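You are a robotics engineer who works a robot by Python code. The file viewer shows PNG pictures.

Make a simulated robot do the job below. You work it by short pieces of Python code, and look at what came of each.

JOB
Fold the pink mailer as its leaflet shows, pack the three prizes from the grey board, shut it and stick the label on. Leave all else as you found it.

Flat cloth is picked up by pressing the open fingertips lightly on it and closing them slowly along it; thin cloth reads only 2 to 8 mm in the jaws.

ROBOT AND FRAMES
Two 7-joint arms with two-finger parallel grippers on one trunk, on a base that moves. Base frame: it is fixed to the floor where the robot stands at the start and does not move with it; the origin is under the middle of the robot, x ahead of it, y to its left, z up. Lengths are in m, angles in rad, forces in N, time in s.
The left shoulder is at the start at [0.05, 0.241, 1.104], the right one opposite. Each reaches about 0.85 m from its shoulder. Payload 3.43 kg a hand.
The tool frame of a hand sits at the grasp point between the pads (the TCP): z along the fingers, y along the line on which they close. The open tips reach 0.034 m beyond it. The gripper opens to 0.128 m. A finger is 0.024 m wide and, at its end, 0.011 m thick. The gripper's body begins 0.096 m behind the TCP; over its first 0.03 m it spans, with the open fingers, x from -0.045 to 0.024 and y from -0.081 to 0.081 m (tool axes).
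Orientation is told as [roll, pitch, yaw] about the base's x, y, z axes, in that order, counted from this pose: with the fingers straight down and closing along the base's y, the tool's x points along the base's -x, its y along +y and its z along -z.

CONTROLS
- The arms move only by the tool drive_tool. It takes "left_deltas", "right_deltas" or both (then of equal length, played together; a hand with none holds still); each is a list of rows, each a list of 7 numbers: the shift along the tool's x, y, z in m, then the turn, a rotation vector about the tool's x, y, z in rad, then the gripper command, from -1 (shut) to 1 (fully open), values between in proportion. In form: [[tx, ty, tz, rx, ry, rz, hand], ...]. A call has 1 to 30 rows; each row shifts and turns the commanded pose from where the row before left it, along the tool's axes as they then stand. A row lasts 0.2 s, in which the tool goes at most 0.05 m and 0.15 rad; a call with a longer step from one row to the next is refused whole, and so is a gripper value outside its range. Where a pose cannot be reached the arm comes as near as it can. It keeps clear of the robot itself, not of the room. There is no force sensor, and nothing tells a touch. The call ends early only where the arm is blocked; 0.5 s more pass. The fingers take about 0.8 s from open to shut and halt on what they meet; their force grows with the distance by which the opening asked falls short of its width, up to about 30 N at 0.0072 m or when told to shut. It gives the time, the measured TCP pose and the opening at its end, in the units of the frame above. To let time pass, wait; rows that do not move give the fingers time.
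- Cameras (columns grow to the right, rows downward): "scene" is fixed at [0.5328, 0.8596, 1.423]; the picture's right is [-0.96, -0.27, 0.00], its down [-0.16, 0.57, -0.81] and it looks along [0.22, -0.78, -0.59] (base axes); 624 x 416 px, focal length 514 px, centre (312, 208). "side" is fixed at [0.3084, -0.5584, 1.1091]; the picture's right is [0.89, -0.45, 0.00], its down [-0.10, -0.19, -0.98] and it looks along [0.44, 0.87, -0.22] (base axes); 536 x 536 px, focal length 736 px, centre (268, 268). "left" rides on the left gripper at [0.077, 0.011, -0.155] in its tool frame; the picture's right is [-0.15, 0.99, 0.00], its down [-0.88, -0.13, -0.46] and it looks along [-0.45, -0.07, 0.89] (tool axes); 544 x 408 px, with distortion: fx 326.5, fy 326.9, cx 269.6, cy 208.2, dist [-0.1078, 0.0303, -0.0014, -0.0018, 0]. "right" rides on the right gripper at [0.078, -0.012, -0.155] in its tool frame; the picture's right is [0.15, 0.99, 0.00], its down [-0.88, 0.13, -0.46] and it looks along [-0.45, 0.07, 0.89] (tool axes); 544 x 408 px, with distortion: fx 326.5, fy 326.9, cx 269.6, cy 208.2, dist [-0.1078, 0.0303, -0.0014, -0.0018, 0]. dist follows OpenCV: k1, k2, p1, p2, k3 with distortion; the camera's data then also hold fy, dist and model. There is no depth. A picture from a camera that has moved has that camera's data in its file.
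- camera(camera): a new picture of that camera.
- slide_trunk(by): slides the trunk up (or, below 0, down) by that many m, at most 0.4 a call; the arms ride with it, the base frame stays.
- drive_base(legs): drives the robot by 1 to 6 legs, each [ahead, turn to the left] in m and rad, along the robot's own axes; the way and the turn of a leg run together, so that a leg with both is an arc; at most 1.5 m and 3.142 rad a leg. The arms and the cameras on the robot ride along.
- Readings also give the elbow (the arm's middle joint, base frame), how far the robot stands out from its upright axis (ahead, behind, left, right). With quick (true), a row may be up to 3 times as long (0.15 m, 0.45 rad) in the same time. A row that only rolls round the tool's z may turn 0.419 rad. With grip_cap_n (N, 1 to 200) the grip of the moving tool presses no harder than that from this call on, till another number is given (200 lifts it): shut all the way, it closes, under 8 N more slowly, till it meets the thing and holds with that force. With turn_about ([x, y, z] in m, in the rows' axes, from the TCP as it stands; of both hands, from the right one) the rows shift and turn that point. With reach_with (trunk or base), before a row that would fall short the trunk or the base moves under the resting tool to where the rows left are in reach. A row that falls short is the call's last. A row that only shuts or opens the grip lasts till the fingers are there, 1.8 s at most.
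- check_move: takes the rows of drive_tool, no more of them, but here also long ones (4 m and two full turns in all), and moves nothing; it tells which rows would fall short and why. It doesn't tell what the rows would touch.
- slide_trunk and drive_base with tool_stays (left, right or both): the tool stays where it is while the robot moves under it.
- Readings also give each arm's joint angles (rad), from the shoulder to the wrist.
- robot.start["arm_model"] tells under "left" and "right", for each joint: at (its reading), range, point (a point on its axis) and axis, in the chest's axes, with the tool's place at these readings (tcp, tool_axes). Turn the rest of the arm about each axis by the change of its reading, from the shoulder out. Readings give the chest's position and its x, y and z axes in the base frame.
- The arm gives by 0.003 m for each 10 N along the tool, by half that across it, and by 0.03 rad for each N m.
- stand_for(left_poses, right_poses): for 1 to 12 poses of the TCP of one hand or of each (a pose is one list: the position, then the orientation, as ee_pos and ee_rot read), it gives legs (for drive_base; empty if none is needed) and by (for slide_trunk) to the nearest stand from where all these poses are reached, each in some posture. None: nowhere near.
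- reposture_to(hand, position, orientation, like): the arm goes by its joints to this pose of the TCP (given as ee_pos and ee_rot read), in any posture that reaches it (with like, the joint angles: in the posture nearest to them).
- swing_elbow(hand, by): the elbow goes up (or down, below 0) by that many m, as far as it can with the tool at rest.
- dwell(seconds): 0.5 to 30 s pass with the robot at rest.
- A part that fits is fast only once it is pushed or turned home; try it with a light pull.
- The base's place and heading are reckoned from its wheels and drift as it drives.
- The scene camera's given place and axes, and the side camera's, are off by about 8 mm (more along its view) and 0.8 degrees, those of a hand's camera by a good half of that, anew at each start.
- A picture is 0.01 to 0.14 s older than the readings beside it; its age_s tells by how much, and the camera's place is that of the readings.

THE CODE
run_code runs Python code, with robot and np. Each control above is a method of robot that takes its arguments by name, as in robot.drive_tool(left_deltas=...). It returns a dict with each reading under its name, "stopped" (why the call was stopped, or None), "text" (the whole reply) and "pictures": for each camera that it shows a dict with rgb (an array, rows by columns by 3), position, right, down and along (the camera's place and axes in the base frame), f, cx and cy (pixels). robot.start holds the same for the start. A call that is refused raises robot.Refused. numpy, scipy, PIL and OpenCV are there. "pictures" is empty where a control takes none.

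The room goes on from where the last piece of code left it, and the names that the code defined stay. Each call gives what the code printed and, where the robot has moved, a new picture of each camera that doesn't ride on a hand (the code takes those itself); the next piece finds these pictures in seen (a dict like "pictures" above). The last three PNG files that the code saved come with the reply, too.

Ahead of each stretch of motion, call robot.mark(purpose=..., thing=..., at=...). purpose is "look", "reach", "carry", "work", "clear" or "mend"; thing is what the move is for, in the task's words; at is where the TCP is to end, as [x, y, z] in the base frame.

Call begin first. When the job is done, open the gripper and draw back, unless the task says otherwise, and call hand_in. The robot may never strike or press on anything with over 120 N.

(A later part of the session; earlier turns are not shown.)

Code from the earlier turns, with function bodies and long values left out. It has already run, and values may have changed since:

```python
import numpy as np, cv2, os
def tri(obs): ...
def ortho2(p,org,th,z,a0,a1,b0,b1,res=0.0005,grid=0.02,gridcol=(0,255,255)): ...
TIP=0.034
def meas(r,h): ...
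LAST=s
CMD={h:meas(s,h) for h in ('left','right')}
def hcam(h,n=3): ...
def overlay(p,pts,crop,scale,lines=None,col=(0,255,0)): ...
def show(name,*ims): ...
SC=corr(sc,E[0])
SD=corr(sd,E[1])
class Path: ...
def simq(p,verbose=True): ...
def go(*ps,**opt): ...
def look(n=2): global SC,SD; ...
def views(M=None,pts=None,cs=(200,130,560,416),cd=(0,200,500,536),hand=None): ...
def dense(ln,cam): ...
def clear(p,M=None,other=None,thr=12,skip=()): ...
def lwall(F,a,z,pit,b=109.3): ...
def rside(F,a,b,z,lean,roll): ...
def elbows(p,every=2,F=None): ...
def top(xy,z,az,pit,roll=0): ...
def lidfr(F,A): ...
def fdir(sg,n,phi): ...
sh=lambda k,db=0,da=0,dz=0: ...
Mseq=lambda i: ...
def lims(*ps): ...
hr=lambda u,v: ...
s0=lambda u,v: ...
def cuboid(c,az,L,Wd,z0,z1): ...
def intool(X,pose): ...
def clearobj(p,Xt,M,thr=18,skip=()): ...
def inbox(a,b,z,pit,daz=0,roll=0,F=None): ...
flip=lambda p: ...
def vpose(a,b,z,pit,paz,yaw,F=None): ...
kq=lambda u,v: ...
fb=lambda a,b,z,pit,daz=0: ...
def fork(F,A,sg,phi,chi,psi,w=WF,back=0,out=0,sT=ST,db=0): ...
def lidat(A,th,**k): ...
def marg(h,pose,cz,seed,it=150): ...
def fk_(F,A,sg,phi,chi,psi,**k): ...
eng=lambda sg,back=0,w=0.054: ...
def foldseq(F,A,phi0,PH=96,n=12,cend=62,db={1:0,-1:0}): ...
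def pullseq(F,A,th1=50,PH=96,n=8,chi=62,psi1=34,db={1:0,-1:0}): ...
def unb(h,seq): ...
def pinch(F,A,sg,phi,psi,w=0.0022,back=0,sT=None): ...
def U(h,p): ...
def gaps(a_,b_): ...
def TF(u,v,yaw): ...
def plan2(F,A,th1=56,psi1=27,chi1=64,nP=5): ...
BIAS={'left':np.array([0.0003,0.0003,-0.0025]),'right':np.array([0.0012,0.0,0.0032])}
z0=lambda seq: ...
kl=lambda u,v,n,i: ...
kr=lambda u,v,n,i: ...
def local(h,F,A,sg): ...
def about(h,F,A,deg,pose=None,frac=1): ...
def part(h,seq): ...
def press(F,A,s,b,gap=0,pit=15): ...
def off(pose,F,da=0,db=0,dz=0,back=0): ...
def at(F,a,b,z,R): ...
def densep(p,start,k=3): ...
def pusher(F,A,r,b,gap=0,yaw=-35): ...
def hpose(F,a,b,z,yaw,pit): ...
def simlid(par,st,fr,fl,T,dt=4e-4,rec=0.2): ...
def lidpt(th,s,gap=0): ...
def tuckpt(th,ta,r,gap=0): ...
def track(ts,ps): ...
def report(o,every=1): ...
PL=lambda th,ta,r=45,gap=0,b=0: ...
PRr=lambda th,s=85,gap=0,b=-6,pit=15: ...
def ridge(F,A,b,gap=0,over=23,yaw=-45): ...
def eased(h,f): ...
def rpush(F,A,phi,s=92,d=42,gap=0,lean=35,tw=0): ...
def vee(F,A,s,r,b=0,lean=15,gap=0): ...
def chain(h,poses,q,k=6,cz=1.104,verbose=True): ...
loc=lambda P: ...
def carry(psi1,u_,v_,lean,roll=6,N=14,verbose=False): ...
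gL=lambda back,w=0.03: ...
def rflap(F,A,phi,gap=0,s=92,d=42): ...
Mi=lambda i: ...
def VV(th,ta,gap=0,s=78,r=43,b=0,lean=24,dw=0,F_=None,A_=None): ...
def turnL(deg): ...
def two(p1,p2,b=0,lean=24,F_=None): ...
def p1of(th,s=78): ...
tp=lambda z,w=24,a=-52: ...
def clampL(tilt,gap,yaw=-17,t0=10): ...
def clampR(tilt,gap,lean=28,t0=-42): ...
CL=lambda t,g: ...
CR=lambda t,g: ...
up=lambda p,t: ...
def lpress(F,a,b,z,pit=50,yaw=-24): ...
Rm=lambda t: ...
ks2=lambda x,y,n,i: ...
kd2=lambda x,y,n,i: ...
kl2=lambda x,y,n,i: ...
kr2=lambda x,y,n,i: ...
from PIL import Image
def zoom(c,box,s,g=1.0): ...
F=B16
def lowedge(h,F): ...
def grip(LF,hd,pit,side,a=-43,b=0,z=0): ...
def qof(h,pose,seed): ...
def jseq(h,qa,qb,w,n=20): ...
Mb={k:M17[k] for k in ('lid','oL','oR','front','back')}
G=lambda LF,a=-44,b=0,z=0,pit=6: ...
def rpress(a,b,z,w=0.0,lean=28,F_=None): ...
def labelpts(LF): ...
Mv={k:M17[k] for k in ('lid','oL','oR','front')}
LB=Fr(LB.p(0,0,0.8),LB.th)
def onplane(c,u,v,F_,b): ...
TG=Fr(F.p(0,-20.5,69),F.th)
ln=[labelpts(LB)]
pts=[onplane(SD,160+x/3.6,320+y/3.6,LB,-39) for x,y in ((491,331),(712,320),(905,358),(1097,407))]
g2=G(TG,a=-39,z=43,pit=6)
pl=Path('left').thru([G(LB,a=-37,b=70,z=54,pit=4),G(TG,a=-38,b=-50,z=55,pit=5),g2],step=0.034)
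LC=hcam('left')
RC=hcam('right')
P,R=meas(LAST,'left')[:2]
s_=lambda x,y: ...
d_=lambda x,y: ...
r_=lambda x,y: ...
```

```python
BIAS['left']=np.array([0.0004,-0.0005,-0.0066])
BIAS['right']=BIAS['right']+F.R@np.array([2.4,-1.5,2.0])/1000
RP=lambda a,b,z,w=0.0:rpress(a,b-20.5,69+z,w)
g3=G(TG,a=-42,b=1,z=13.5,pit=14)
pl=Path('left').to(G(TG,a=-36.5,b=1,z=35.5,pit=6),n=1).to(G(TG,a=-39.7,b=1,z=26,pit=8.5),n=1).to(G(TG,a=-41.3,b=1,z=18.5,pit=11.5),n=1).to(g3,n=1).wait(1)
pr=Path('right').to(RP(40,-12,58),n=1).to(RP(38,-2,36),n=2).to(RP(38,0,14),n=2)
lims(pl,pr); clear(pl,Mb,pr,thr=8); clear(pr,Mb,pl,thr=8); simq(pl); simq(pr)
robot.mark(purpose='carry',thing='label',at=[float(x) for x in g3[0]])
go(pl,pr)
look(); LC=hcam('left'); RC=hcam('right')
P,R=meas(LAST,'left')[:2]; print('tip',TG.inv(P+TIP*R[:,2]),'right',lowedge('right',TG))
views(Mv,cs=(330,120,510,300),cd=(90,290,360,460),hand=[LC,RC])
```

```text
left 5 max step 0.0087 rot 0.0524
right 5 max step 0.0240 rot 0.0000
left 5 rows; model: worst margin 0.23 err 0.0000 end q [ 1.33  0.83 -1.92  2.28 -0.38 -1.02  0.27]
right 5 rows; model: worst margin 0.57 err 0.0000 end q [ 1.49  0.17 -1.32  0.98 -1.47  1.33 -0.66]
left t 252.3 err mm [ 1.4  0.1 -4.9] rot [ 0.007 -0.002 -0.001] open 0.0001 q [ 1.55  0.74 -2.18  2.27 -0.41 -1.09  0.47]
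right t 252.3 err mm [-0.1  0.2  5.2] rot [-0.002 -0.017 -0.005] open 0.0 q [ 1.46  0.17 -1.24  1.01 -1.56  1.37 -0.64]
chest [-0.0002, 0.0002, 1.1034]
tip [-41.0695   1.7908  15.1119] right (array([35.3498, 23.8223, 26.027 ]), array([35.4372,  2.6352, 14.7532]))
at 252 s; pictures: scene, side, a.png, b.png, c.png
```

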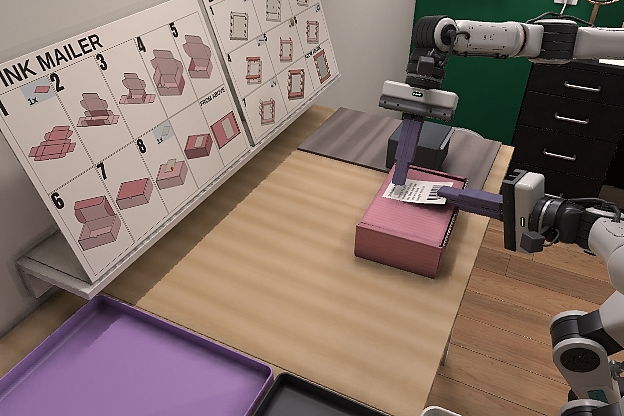

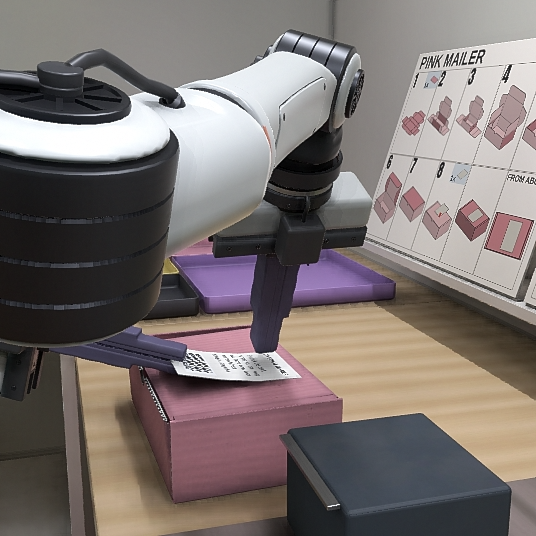

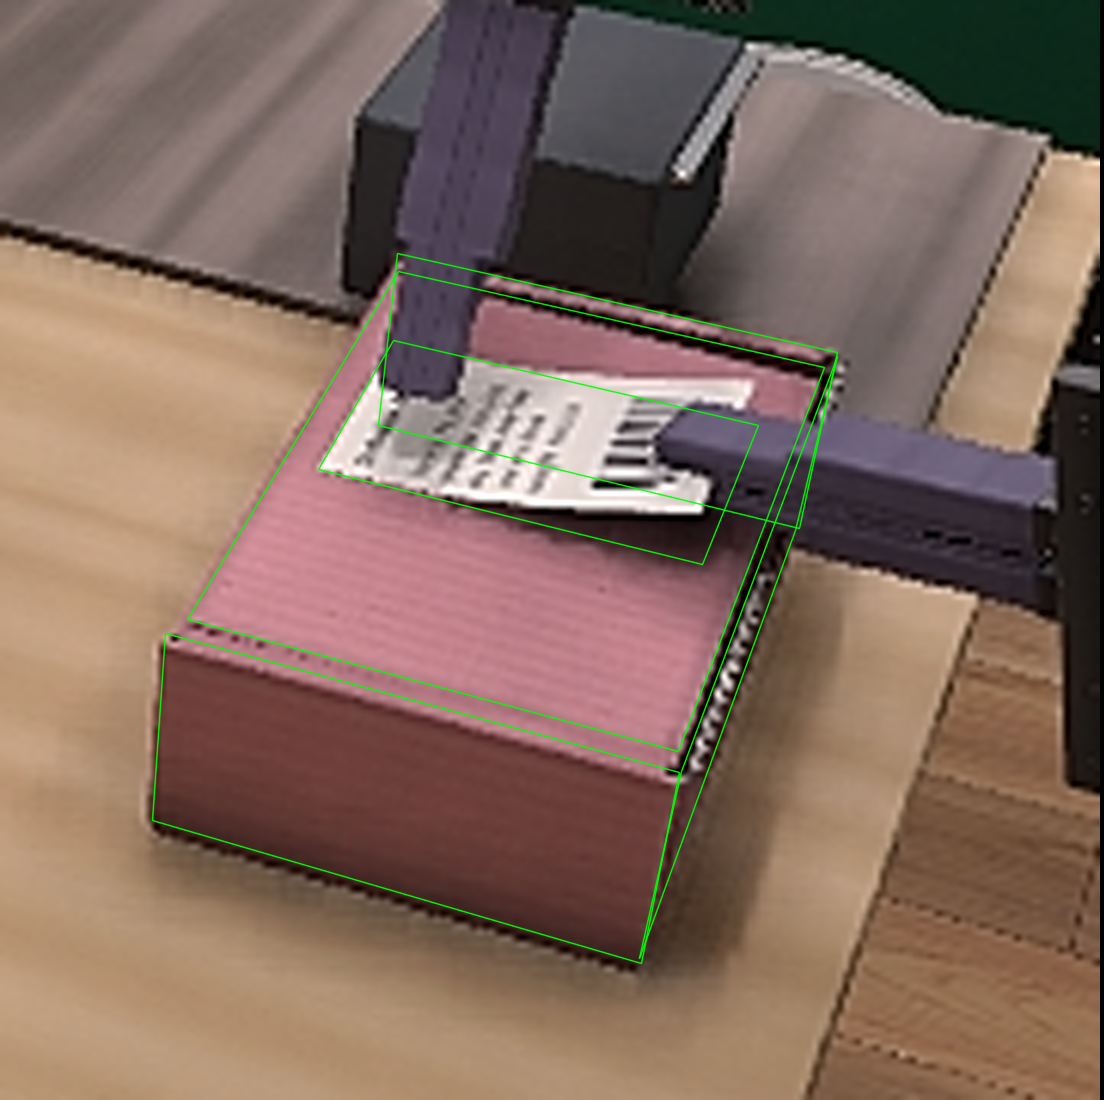

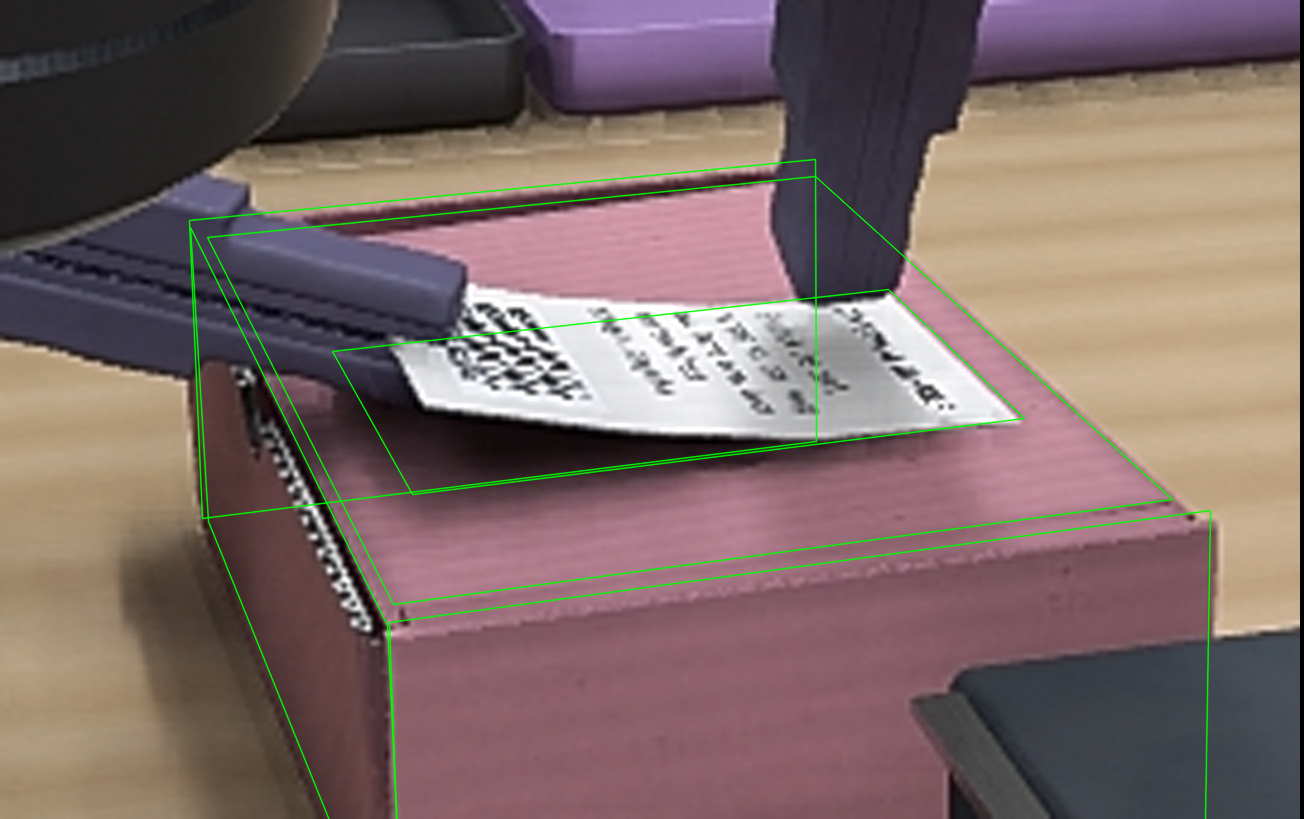

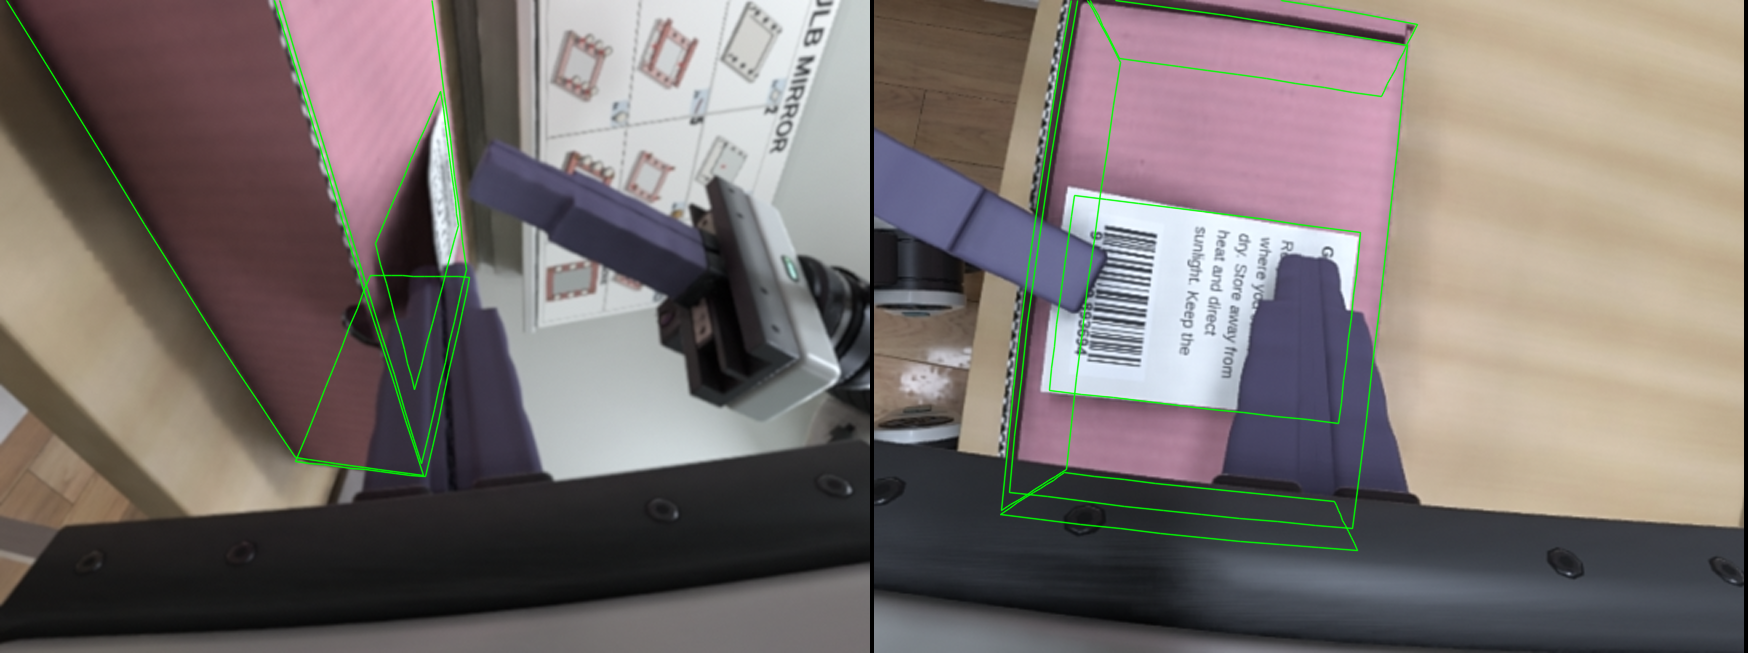

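```python
pp=RP(41,-2,-5)
robot.mark(purpose='work',thing='label on the lid',at=[float(x) for x in pp[0]])
pr=Path('right').to(RP(41,-2,4),n=1).to(pp,n=2).wait(1)
go(pr)
look(); LC=hcam('left'); RC=hcam('right')
P,R=meas(LAST,'left')[:2]; print('tip',TG.inv(P+TIP*R[:,2]),'right',lowedge('right',TG))
views(Mv,cs=(330,120,510,300),cd=(90,290,360,460),hand=[LC,RC])
```

```text
left t 253.4 err mm [ 1.5  0.2 -4.7] rot [ 0.005 -0.002  0.003] open 0.0001 q [ 1.55  0.74 -2.18  2.27 -0.41 -1.09  0.48]
right t 253.4 err mm [ 2.2 -2.1  9.2] rot [ 0.006 -0.018 -0.003] open 0.0 q [ 1.43  0.17 -1.24  0.99 -1.56  1.34 -0.67]
chest [-0.0007, 0.0002, 1.103]
tip [-40.9463   1.9817  15.3461] right (array([40.8879, 20.0406, 11.2403]), array([41.0171, -1.0554, -0.2027]))
at 253 s; pictures: scene, side, a.png, b.png, c.png
```

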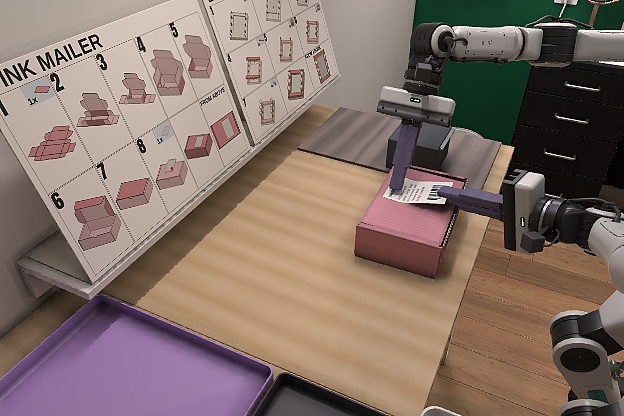

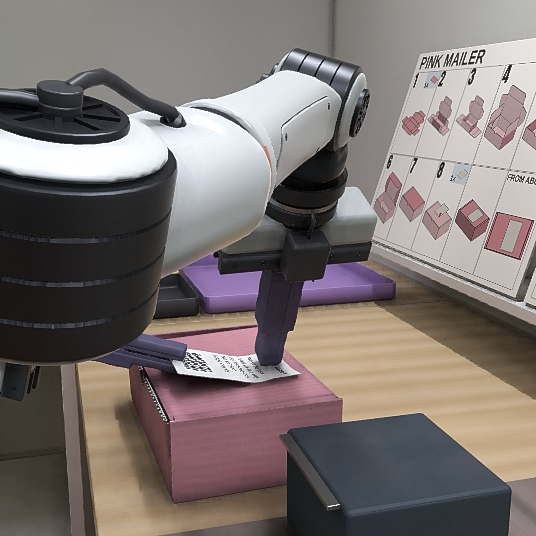

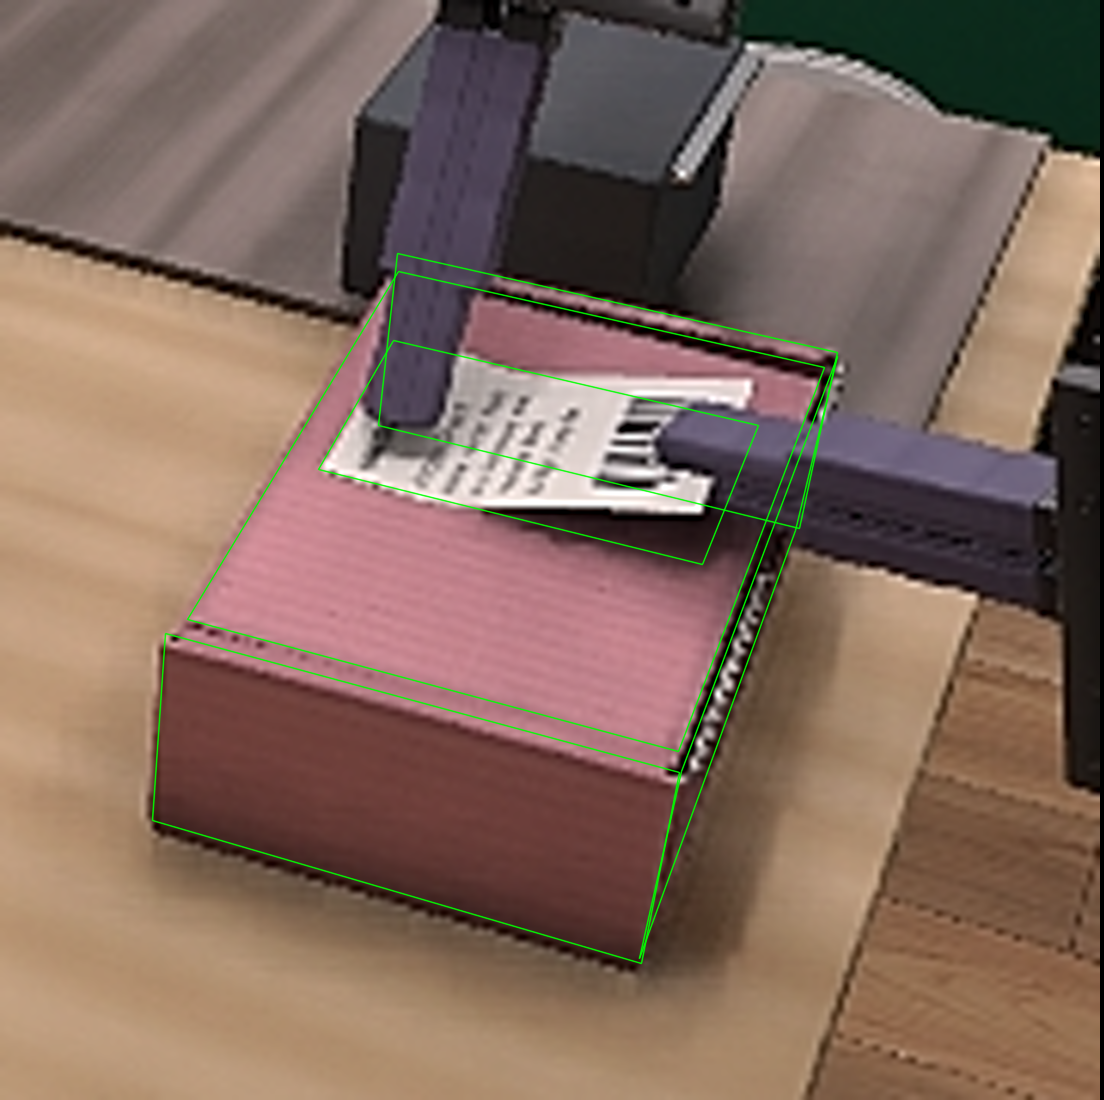

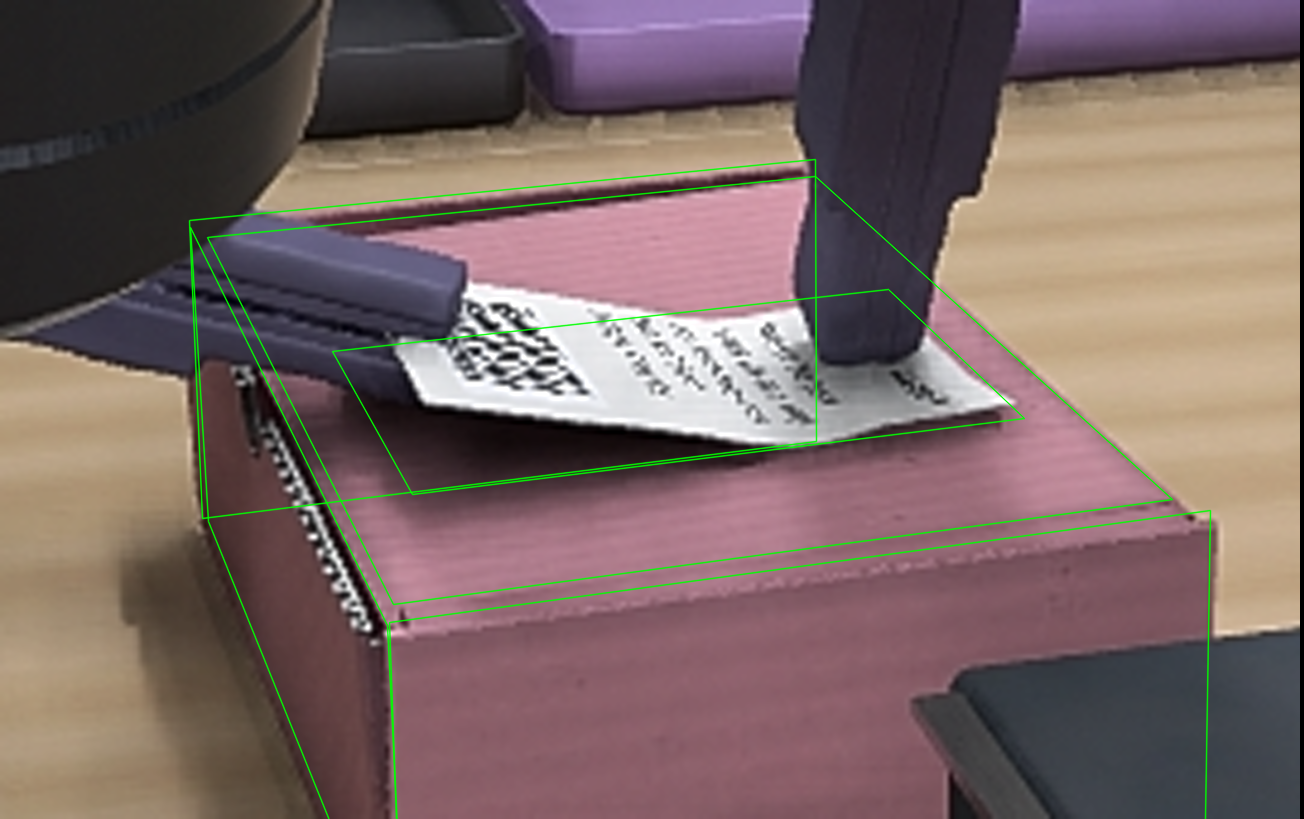

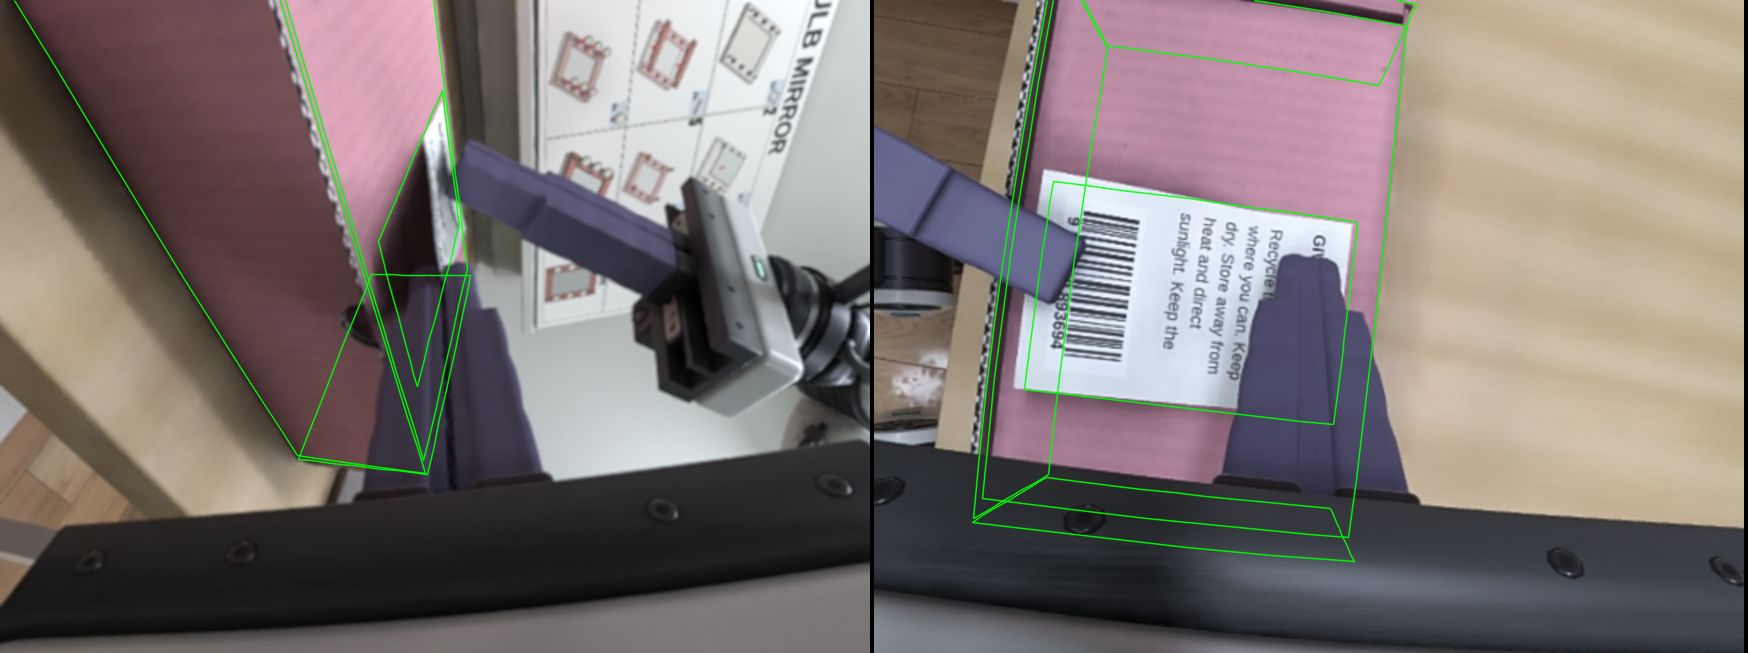

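```python
look(5)
zoom(SD,(160,330,320,400),9).save('a.png')
zoom(SC,(370,165,460,220),15).save('b.png')
zoom(LC,(220,40,330,200),7,0.7).save('c.png')
```

```text
at 253 s; pictures: a.png, b.png, c.png
```

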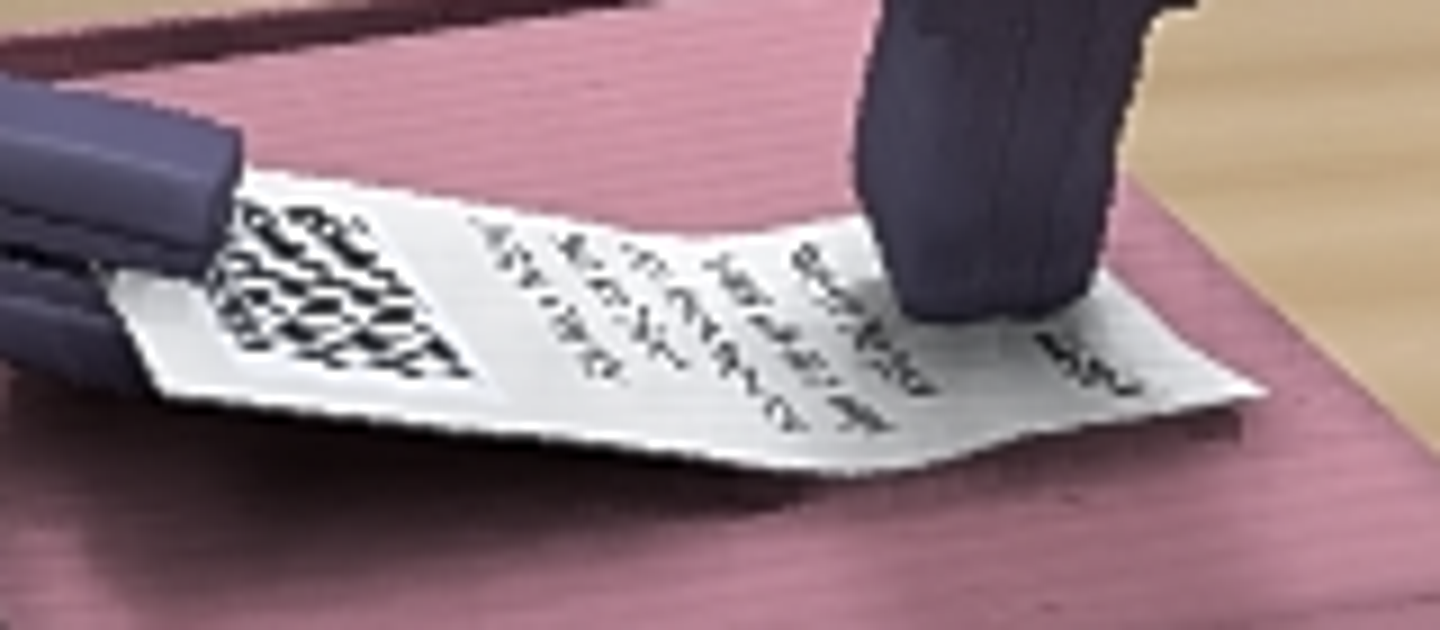

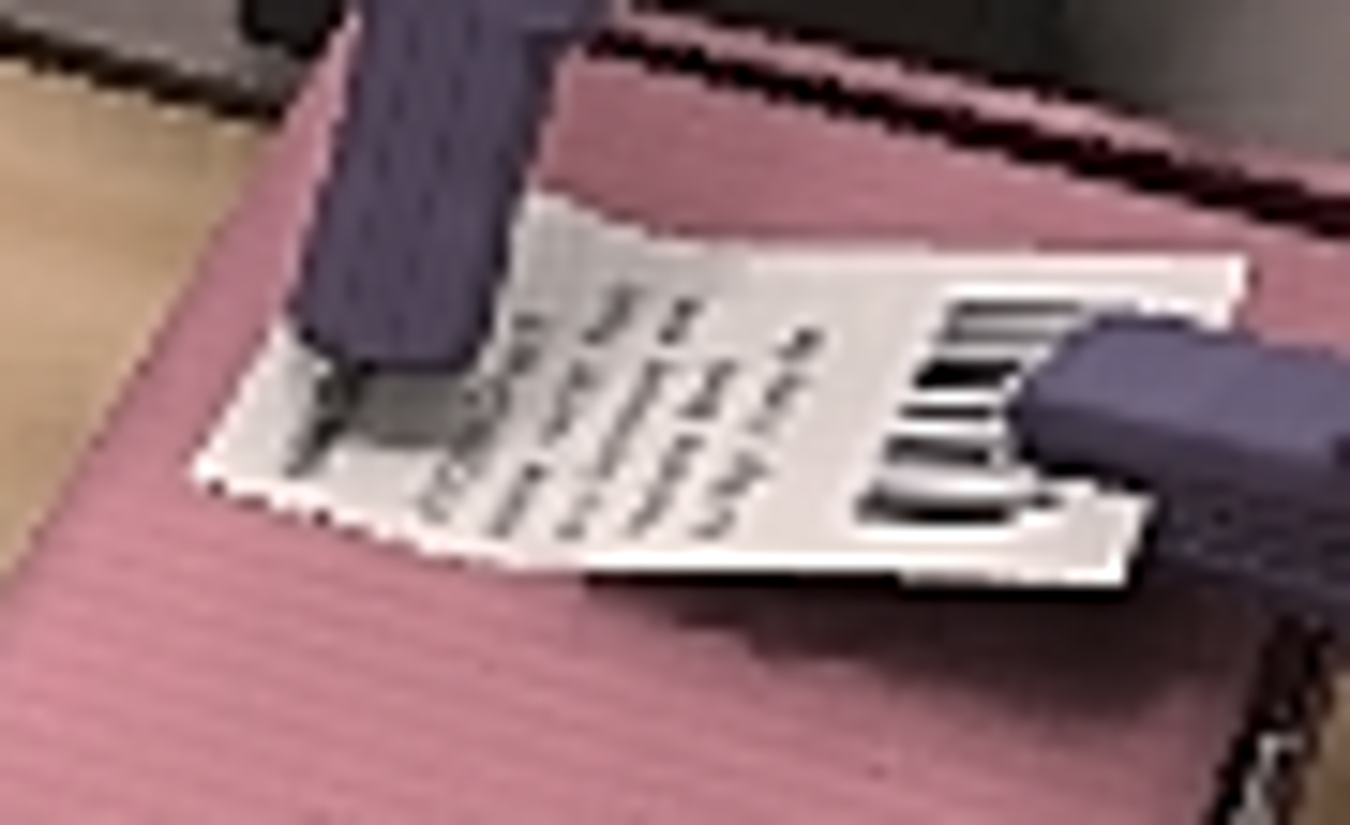

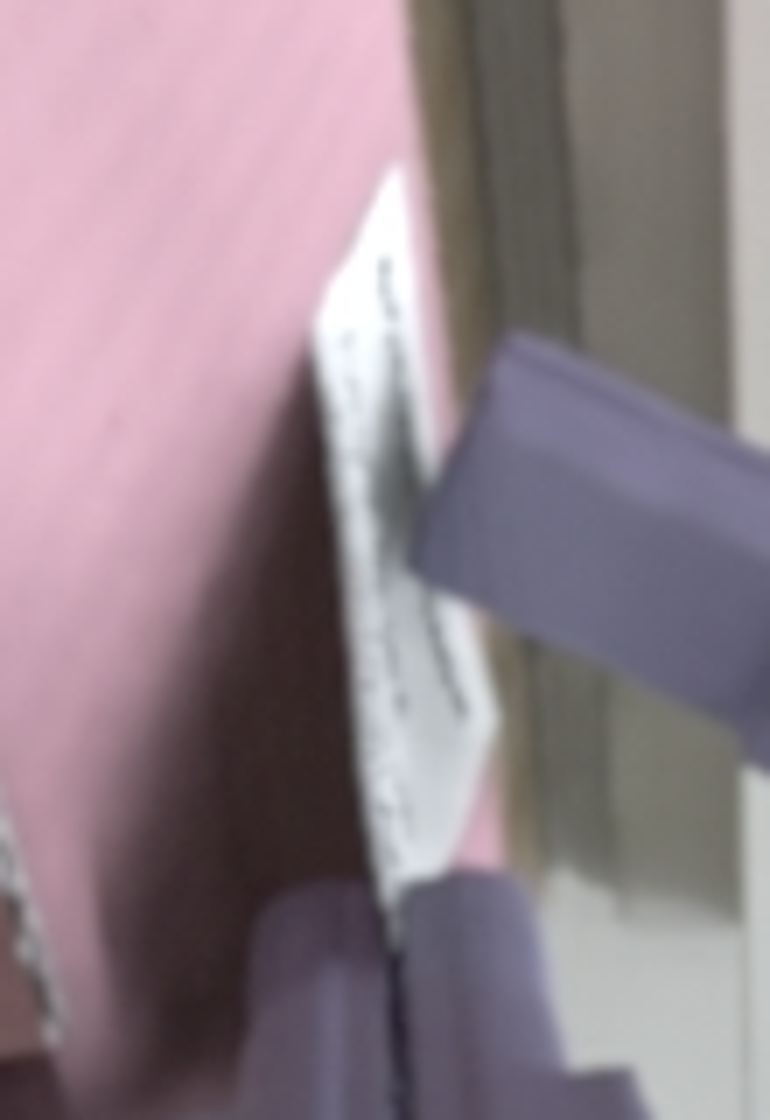

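```python
L0_=CMD['left']
e1=off(L0_,F,dz=2.5); e2=off(e1,F,back=24); e3=off(e1,F,back=48,db=8)
pl=Path('left').to(e1,w=0.008,n=1).wait(2).to(e2,n=2).to(e3,w=0.02,n=1)
lims(pl); clear(pl,Mb,None,thr=6); simq(pl)
robot.mark(purpose='clear',thing='label',at=[float(x) for x in e3[0]])
go(pl)
look(); LC=hcam('left'); RC=hcam('right')
P,R=meas(LAST,'left')[:2]; print('tip',TG.inv(P+TIP*R[:,2]),'right',lowedge('right',TG))
views(Mv,cs=(330,120,510,300),cd=(90,290,360,460),hand=[LC,RC])
```

```text
left 6 max step 0.0278 rot 0.0000
left 6 rows; model: worst margin 0.07 err 0.0000 end q [ 1.29  0.99 -1.92  2.45 -0.43 -1.02  0.22]
left t 255.8 err mm [ 0.9  3.1 -4.8] rot [ 0.004 -0.005  0.002] open 0.0194 q [ 1.5   0.93 -2.15  2.44 -0.47 -1.08  0.37]
right t 255.8 err mm [ 2.2 -2.1  9.2] rot [ 0.006 -0.016 -0.002] open 0.0 q [ 1.44  0.17 -1.24  0.99 -1.56  1.34 -0.67]
chest [-0.0012, 0.0002, 1.1023]
tip [-85.7382  29.1199  28.7445] right (array([40.8199, 20.0408, 11.2392]), array([40.9491, -1.0552, -0.2037]))
at 256 s; pictures: scene, side, a.png, b.png, c.png
```

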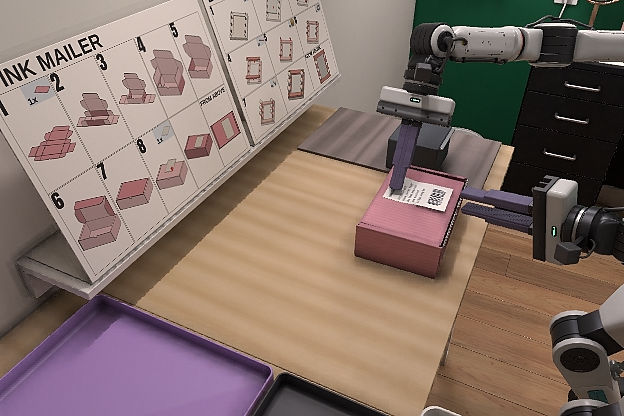

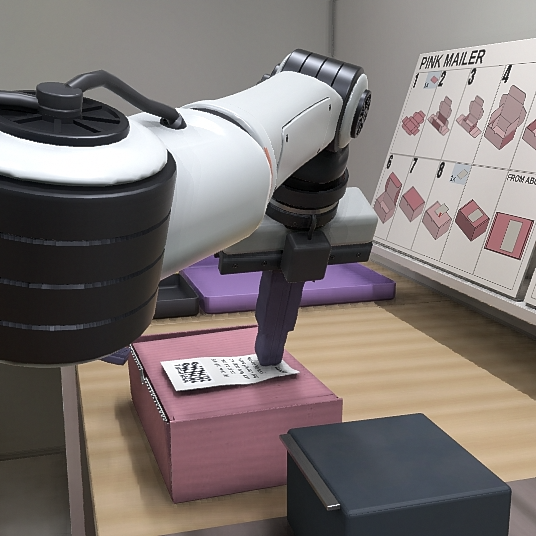

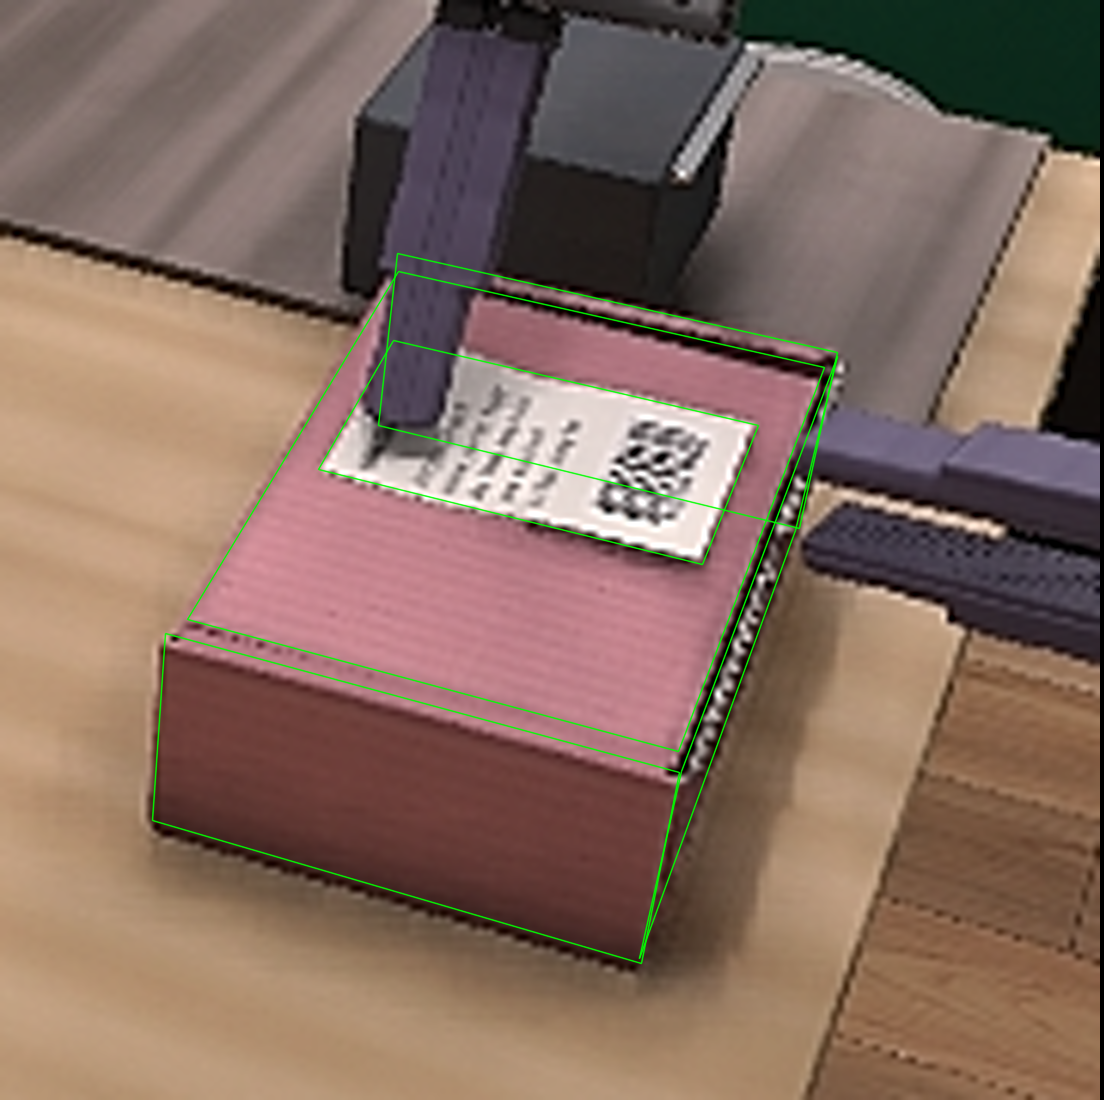

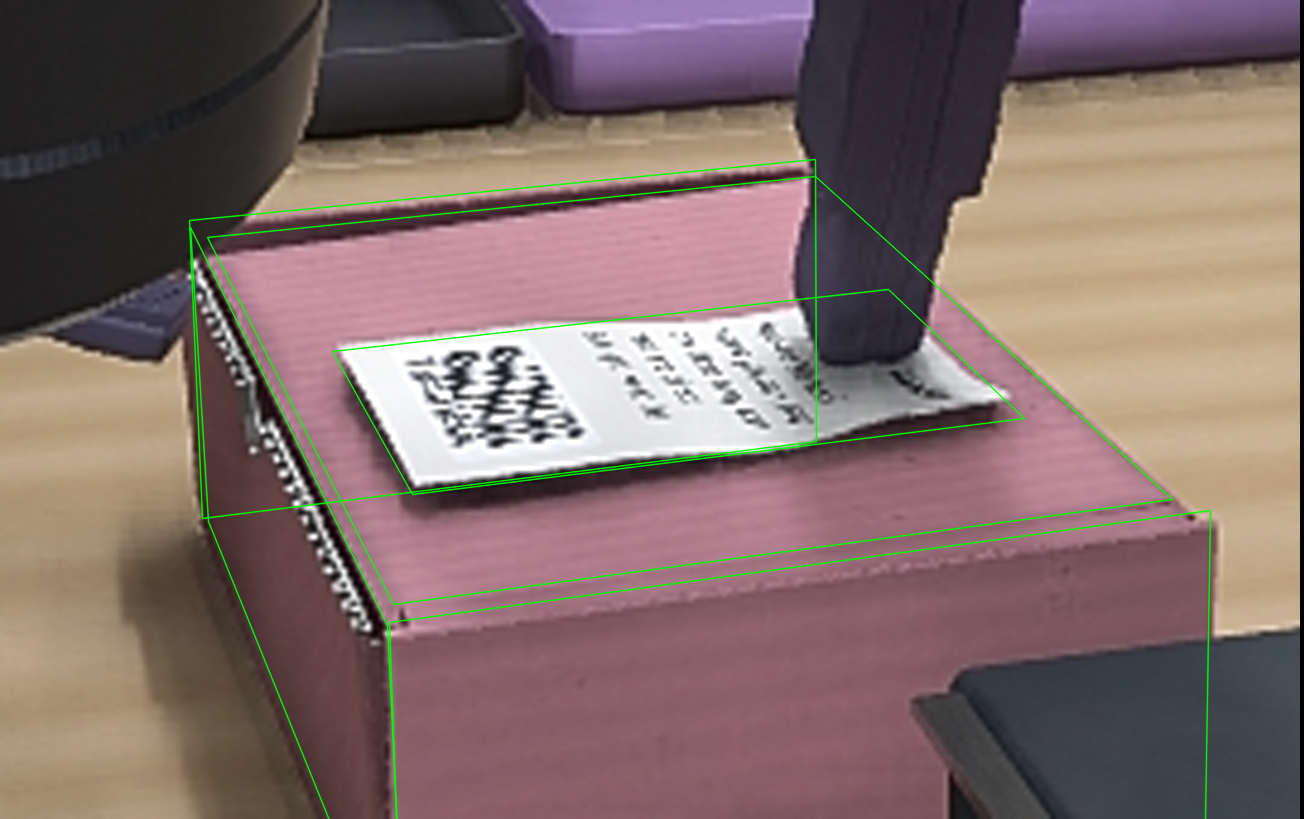

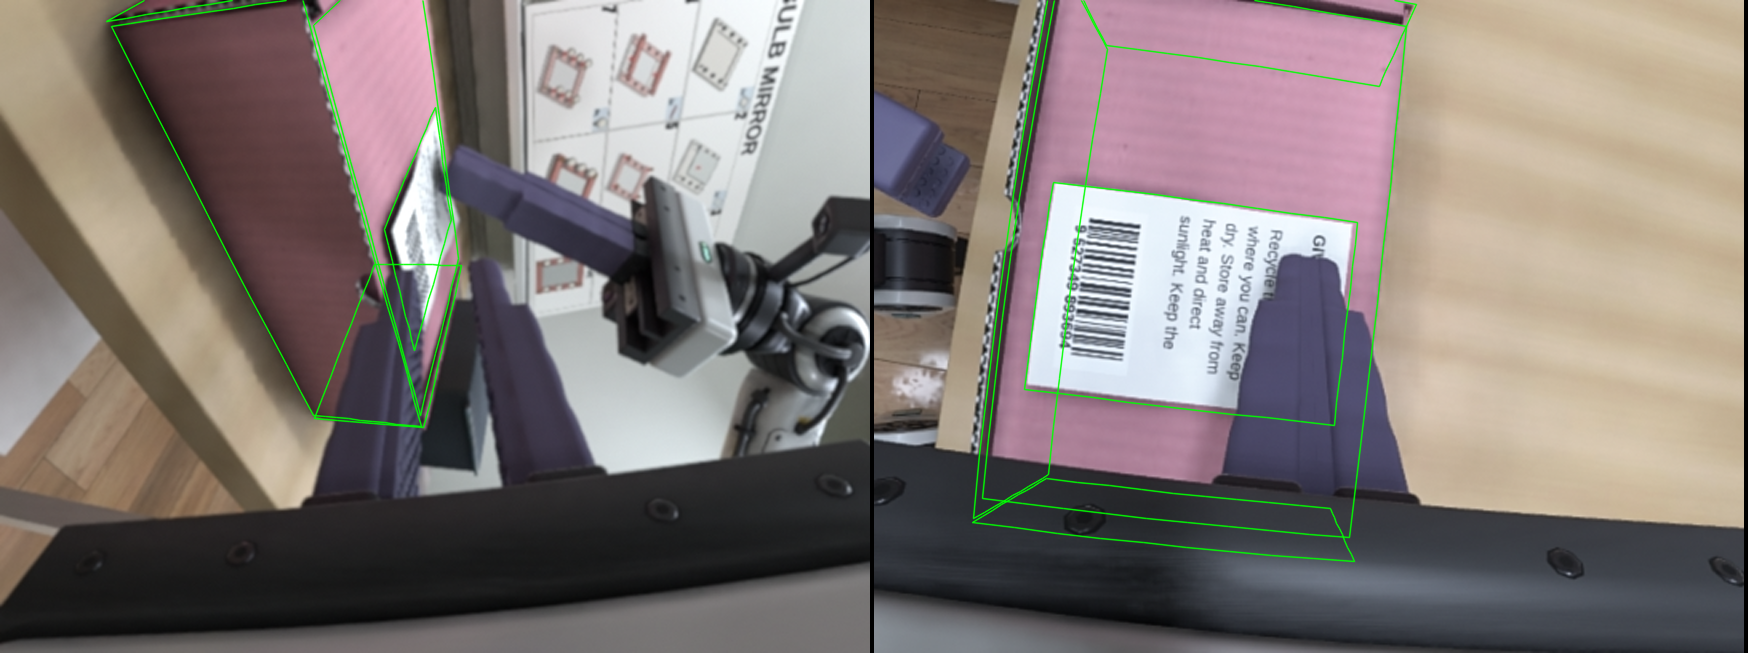

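```python
look(5); LC=hcam('left',5)
zoom(SD,(150,335,320,405),8.5).save('a.png')
zoom(LC,(225,55,305,220),7,0.8).save('b.png')
Image.fromarray(ortho2(SD,TG.p(0,0,0)[:2],TG.th,0.8022+0.0675,-0.075,0.075,-0.06,0.06,res=0.00015,grid=0.01)).save('c.png')
```

```text
at 256 s; pictures: a.png, b.png, c.png
```

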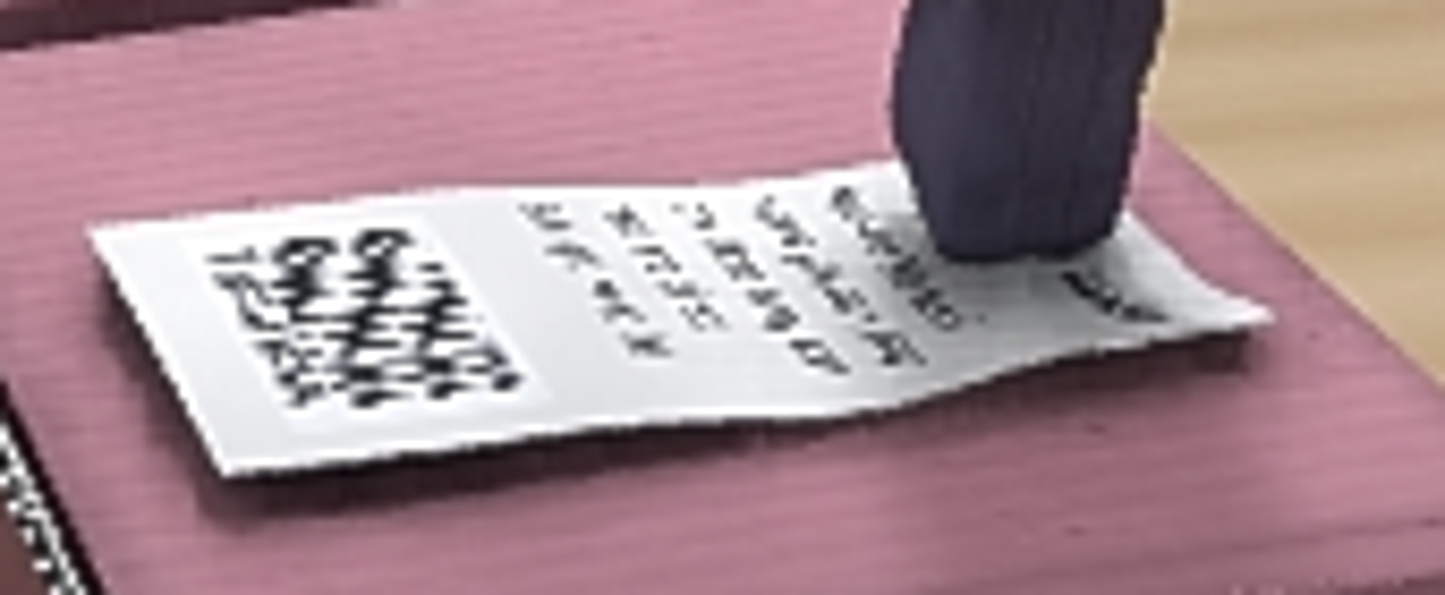

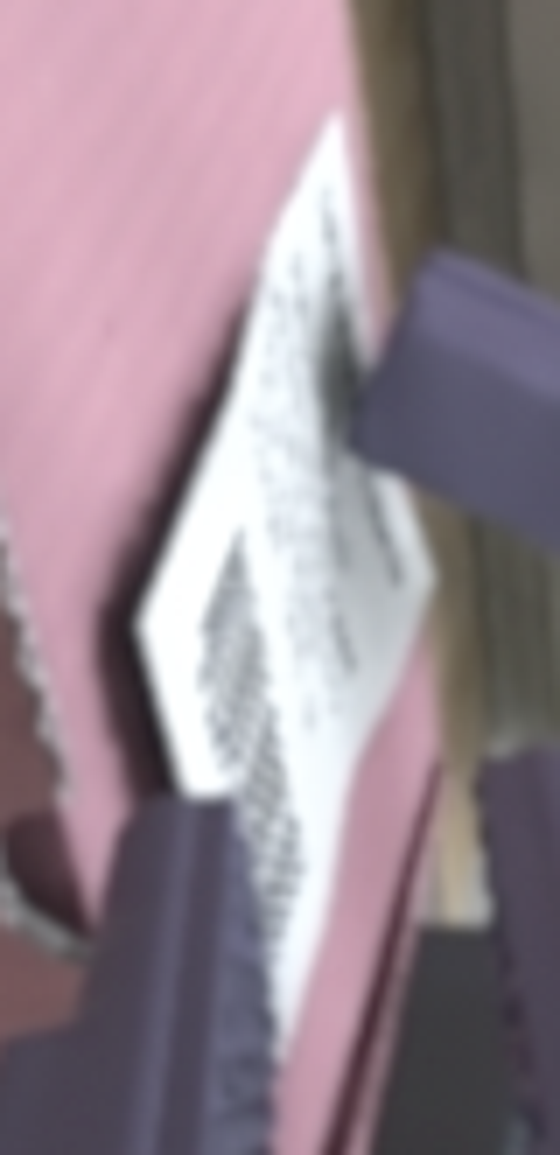

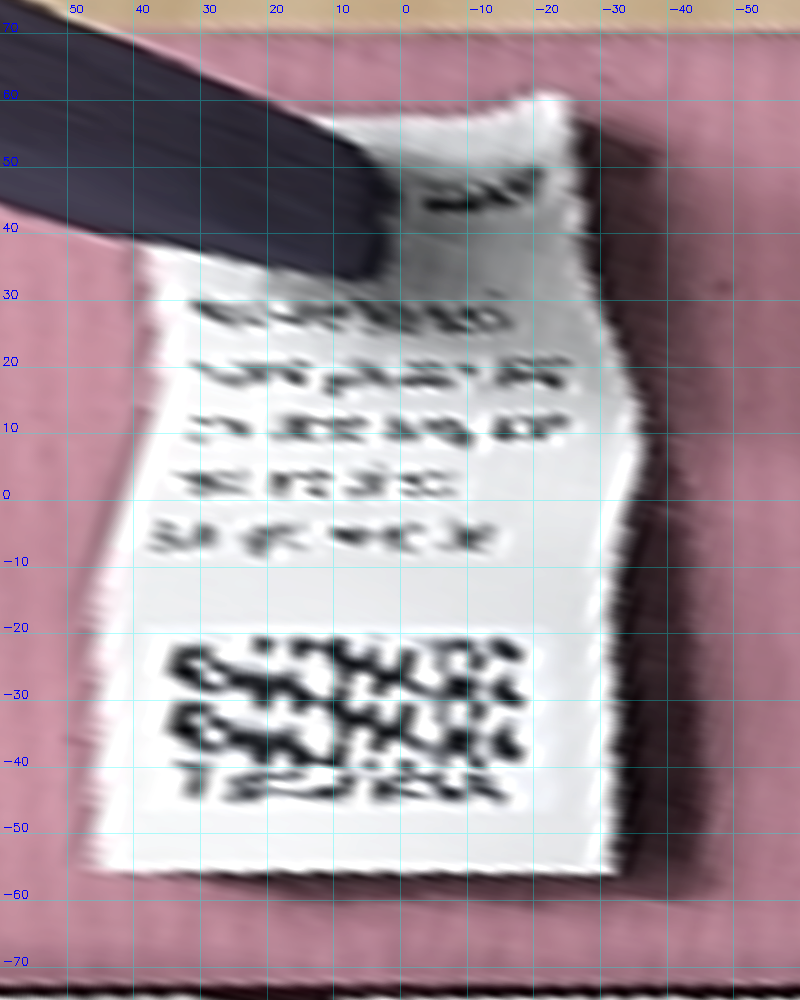

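```python
BIAS['right']=np.array([0.002,-0.002,0.0052])
print(np.round(RP(41,-2,-5)[0]-CMD['right'][0],4))
lz=lambda a:-0.3+(a-41)*0.027
def dab(p,a,b,a0,b0,depth=3.0,hop=8):
    p.to(RP(a0+(a-a0)*0.12,b0+(b-b0)*0.12,lz(a0)+hop),n=1).to(RP(a,b,lz(a)+hop),n=1).to(RP(a,b,lz(a)-depth),n=2).wait(1); return p
pr=Path('right').to(RP(40,-1,8),n=1).to(RP(0,0,9),n=1).to(RP(0,0,lz(0)-3),n=2).wait(1)
lims(pr); simq(pr)
robot.mark(purpose='work',thing='label on the lid',at=[float(x) for x in pr.cur[0]])
go(pr)
look(4); LC=hcam('left',4)
print('right',lowedge('right',TG))
def lab_views():
    zoom(SD,(150,335,320,405),8.5).save('a.png')
    zoom(LC,(225,55,305,220),7,0.8).save('b.png')
    Image.fromarray(ortho2(SD,TG.p(0,0,0)[:2],TG.th,0.8022+0.0675,-0.075,0.075,-0.06,0.06,res=0.00015,grid=0.01)).save('c.png')
lab_views()
```

```text
[ 0.0007 -0.0008 -0.0007]
right 5 max step 0.0400 rot 0.0000
right 5 rows; model: worst margin 0.56 err 0.0000 end q [ 1.44  0.26 -1.34  1.22 -1.52  1.28 -0.52]
left t 256.9 err mm [ 1.1  3.1 -4.6] rot [ 0.004 -0.005  0.002] open 0.0194 q [ 1.5   0.93 -2.15  2.44 -0.47 -1.08  0.37]
right t 256.9 err mm [ 1.5 -2.4  8.8] rot [ 0.006 -0.016 -0.003] open 0.0 q [ 1.41  0.26 -1.26  1.24 -1.59  1.32 -0.51]
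chest [-0.001, 0.0002, 1.1025]
right (array([ 0.0508, 20.9039, 10.6392]), array([ 0.1589, -0.1922, -0.8037]))
at 257 s; pictures: scene, side, a.png, b.png, c.png
```

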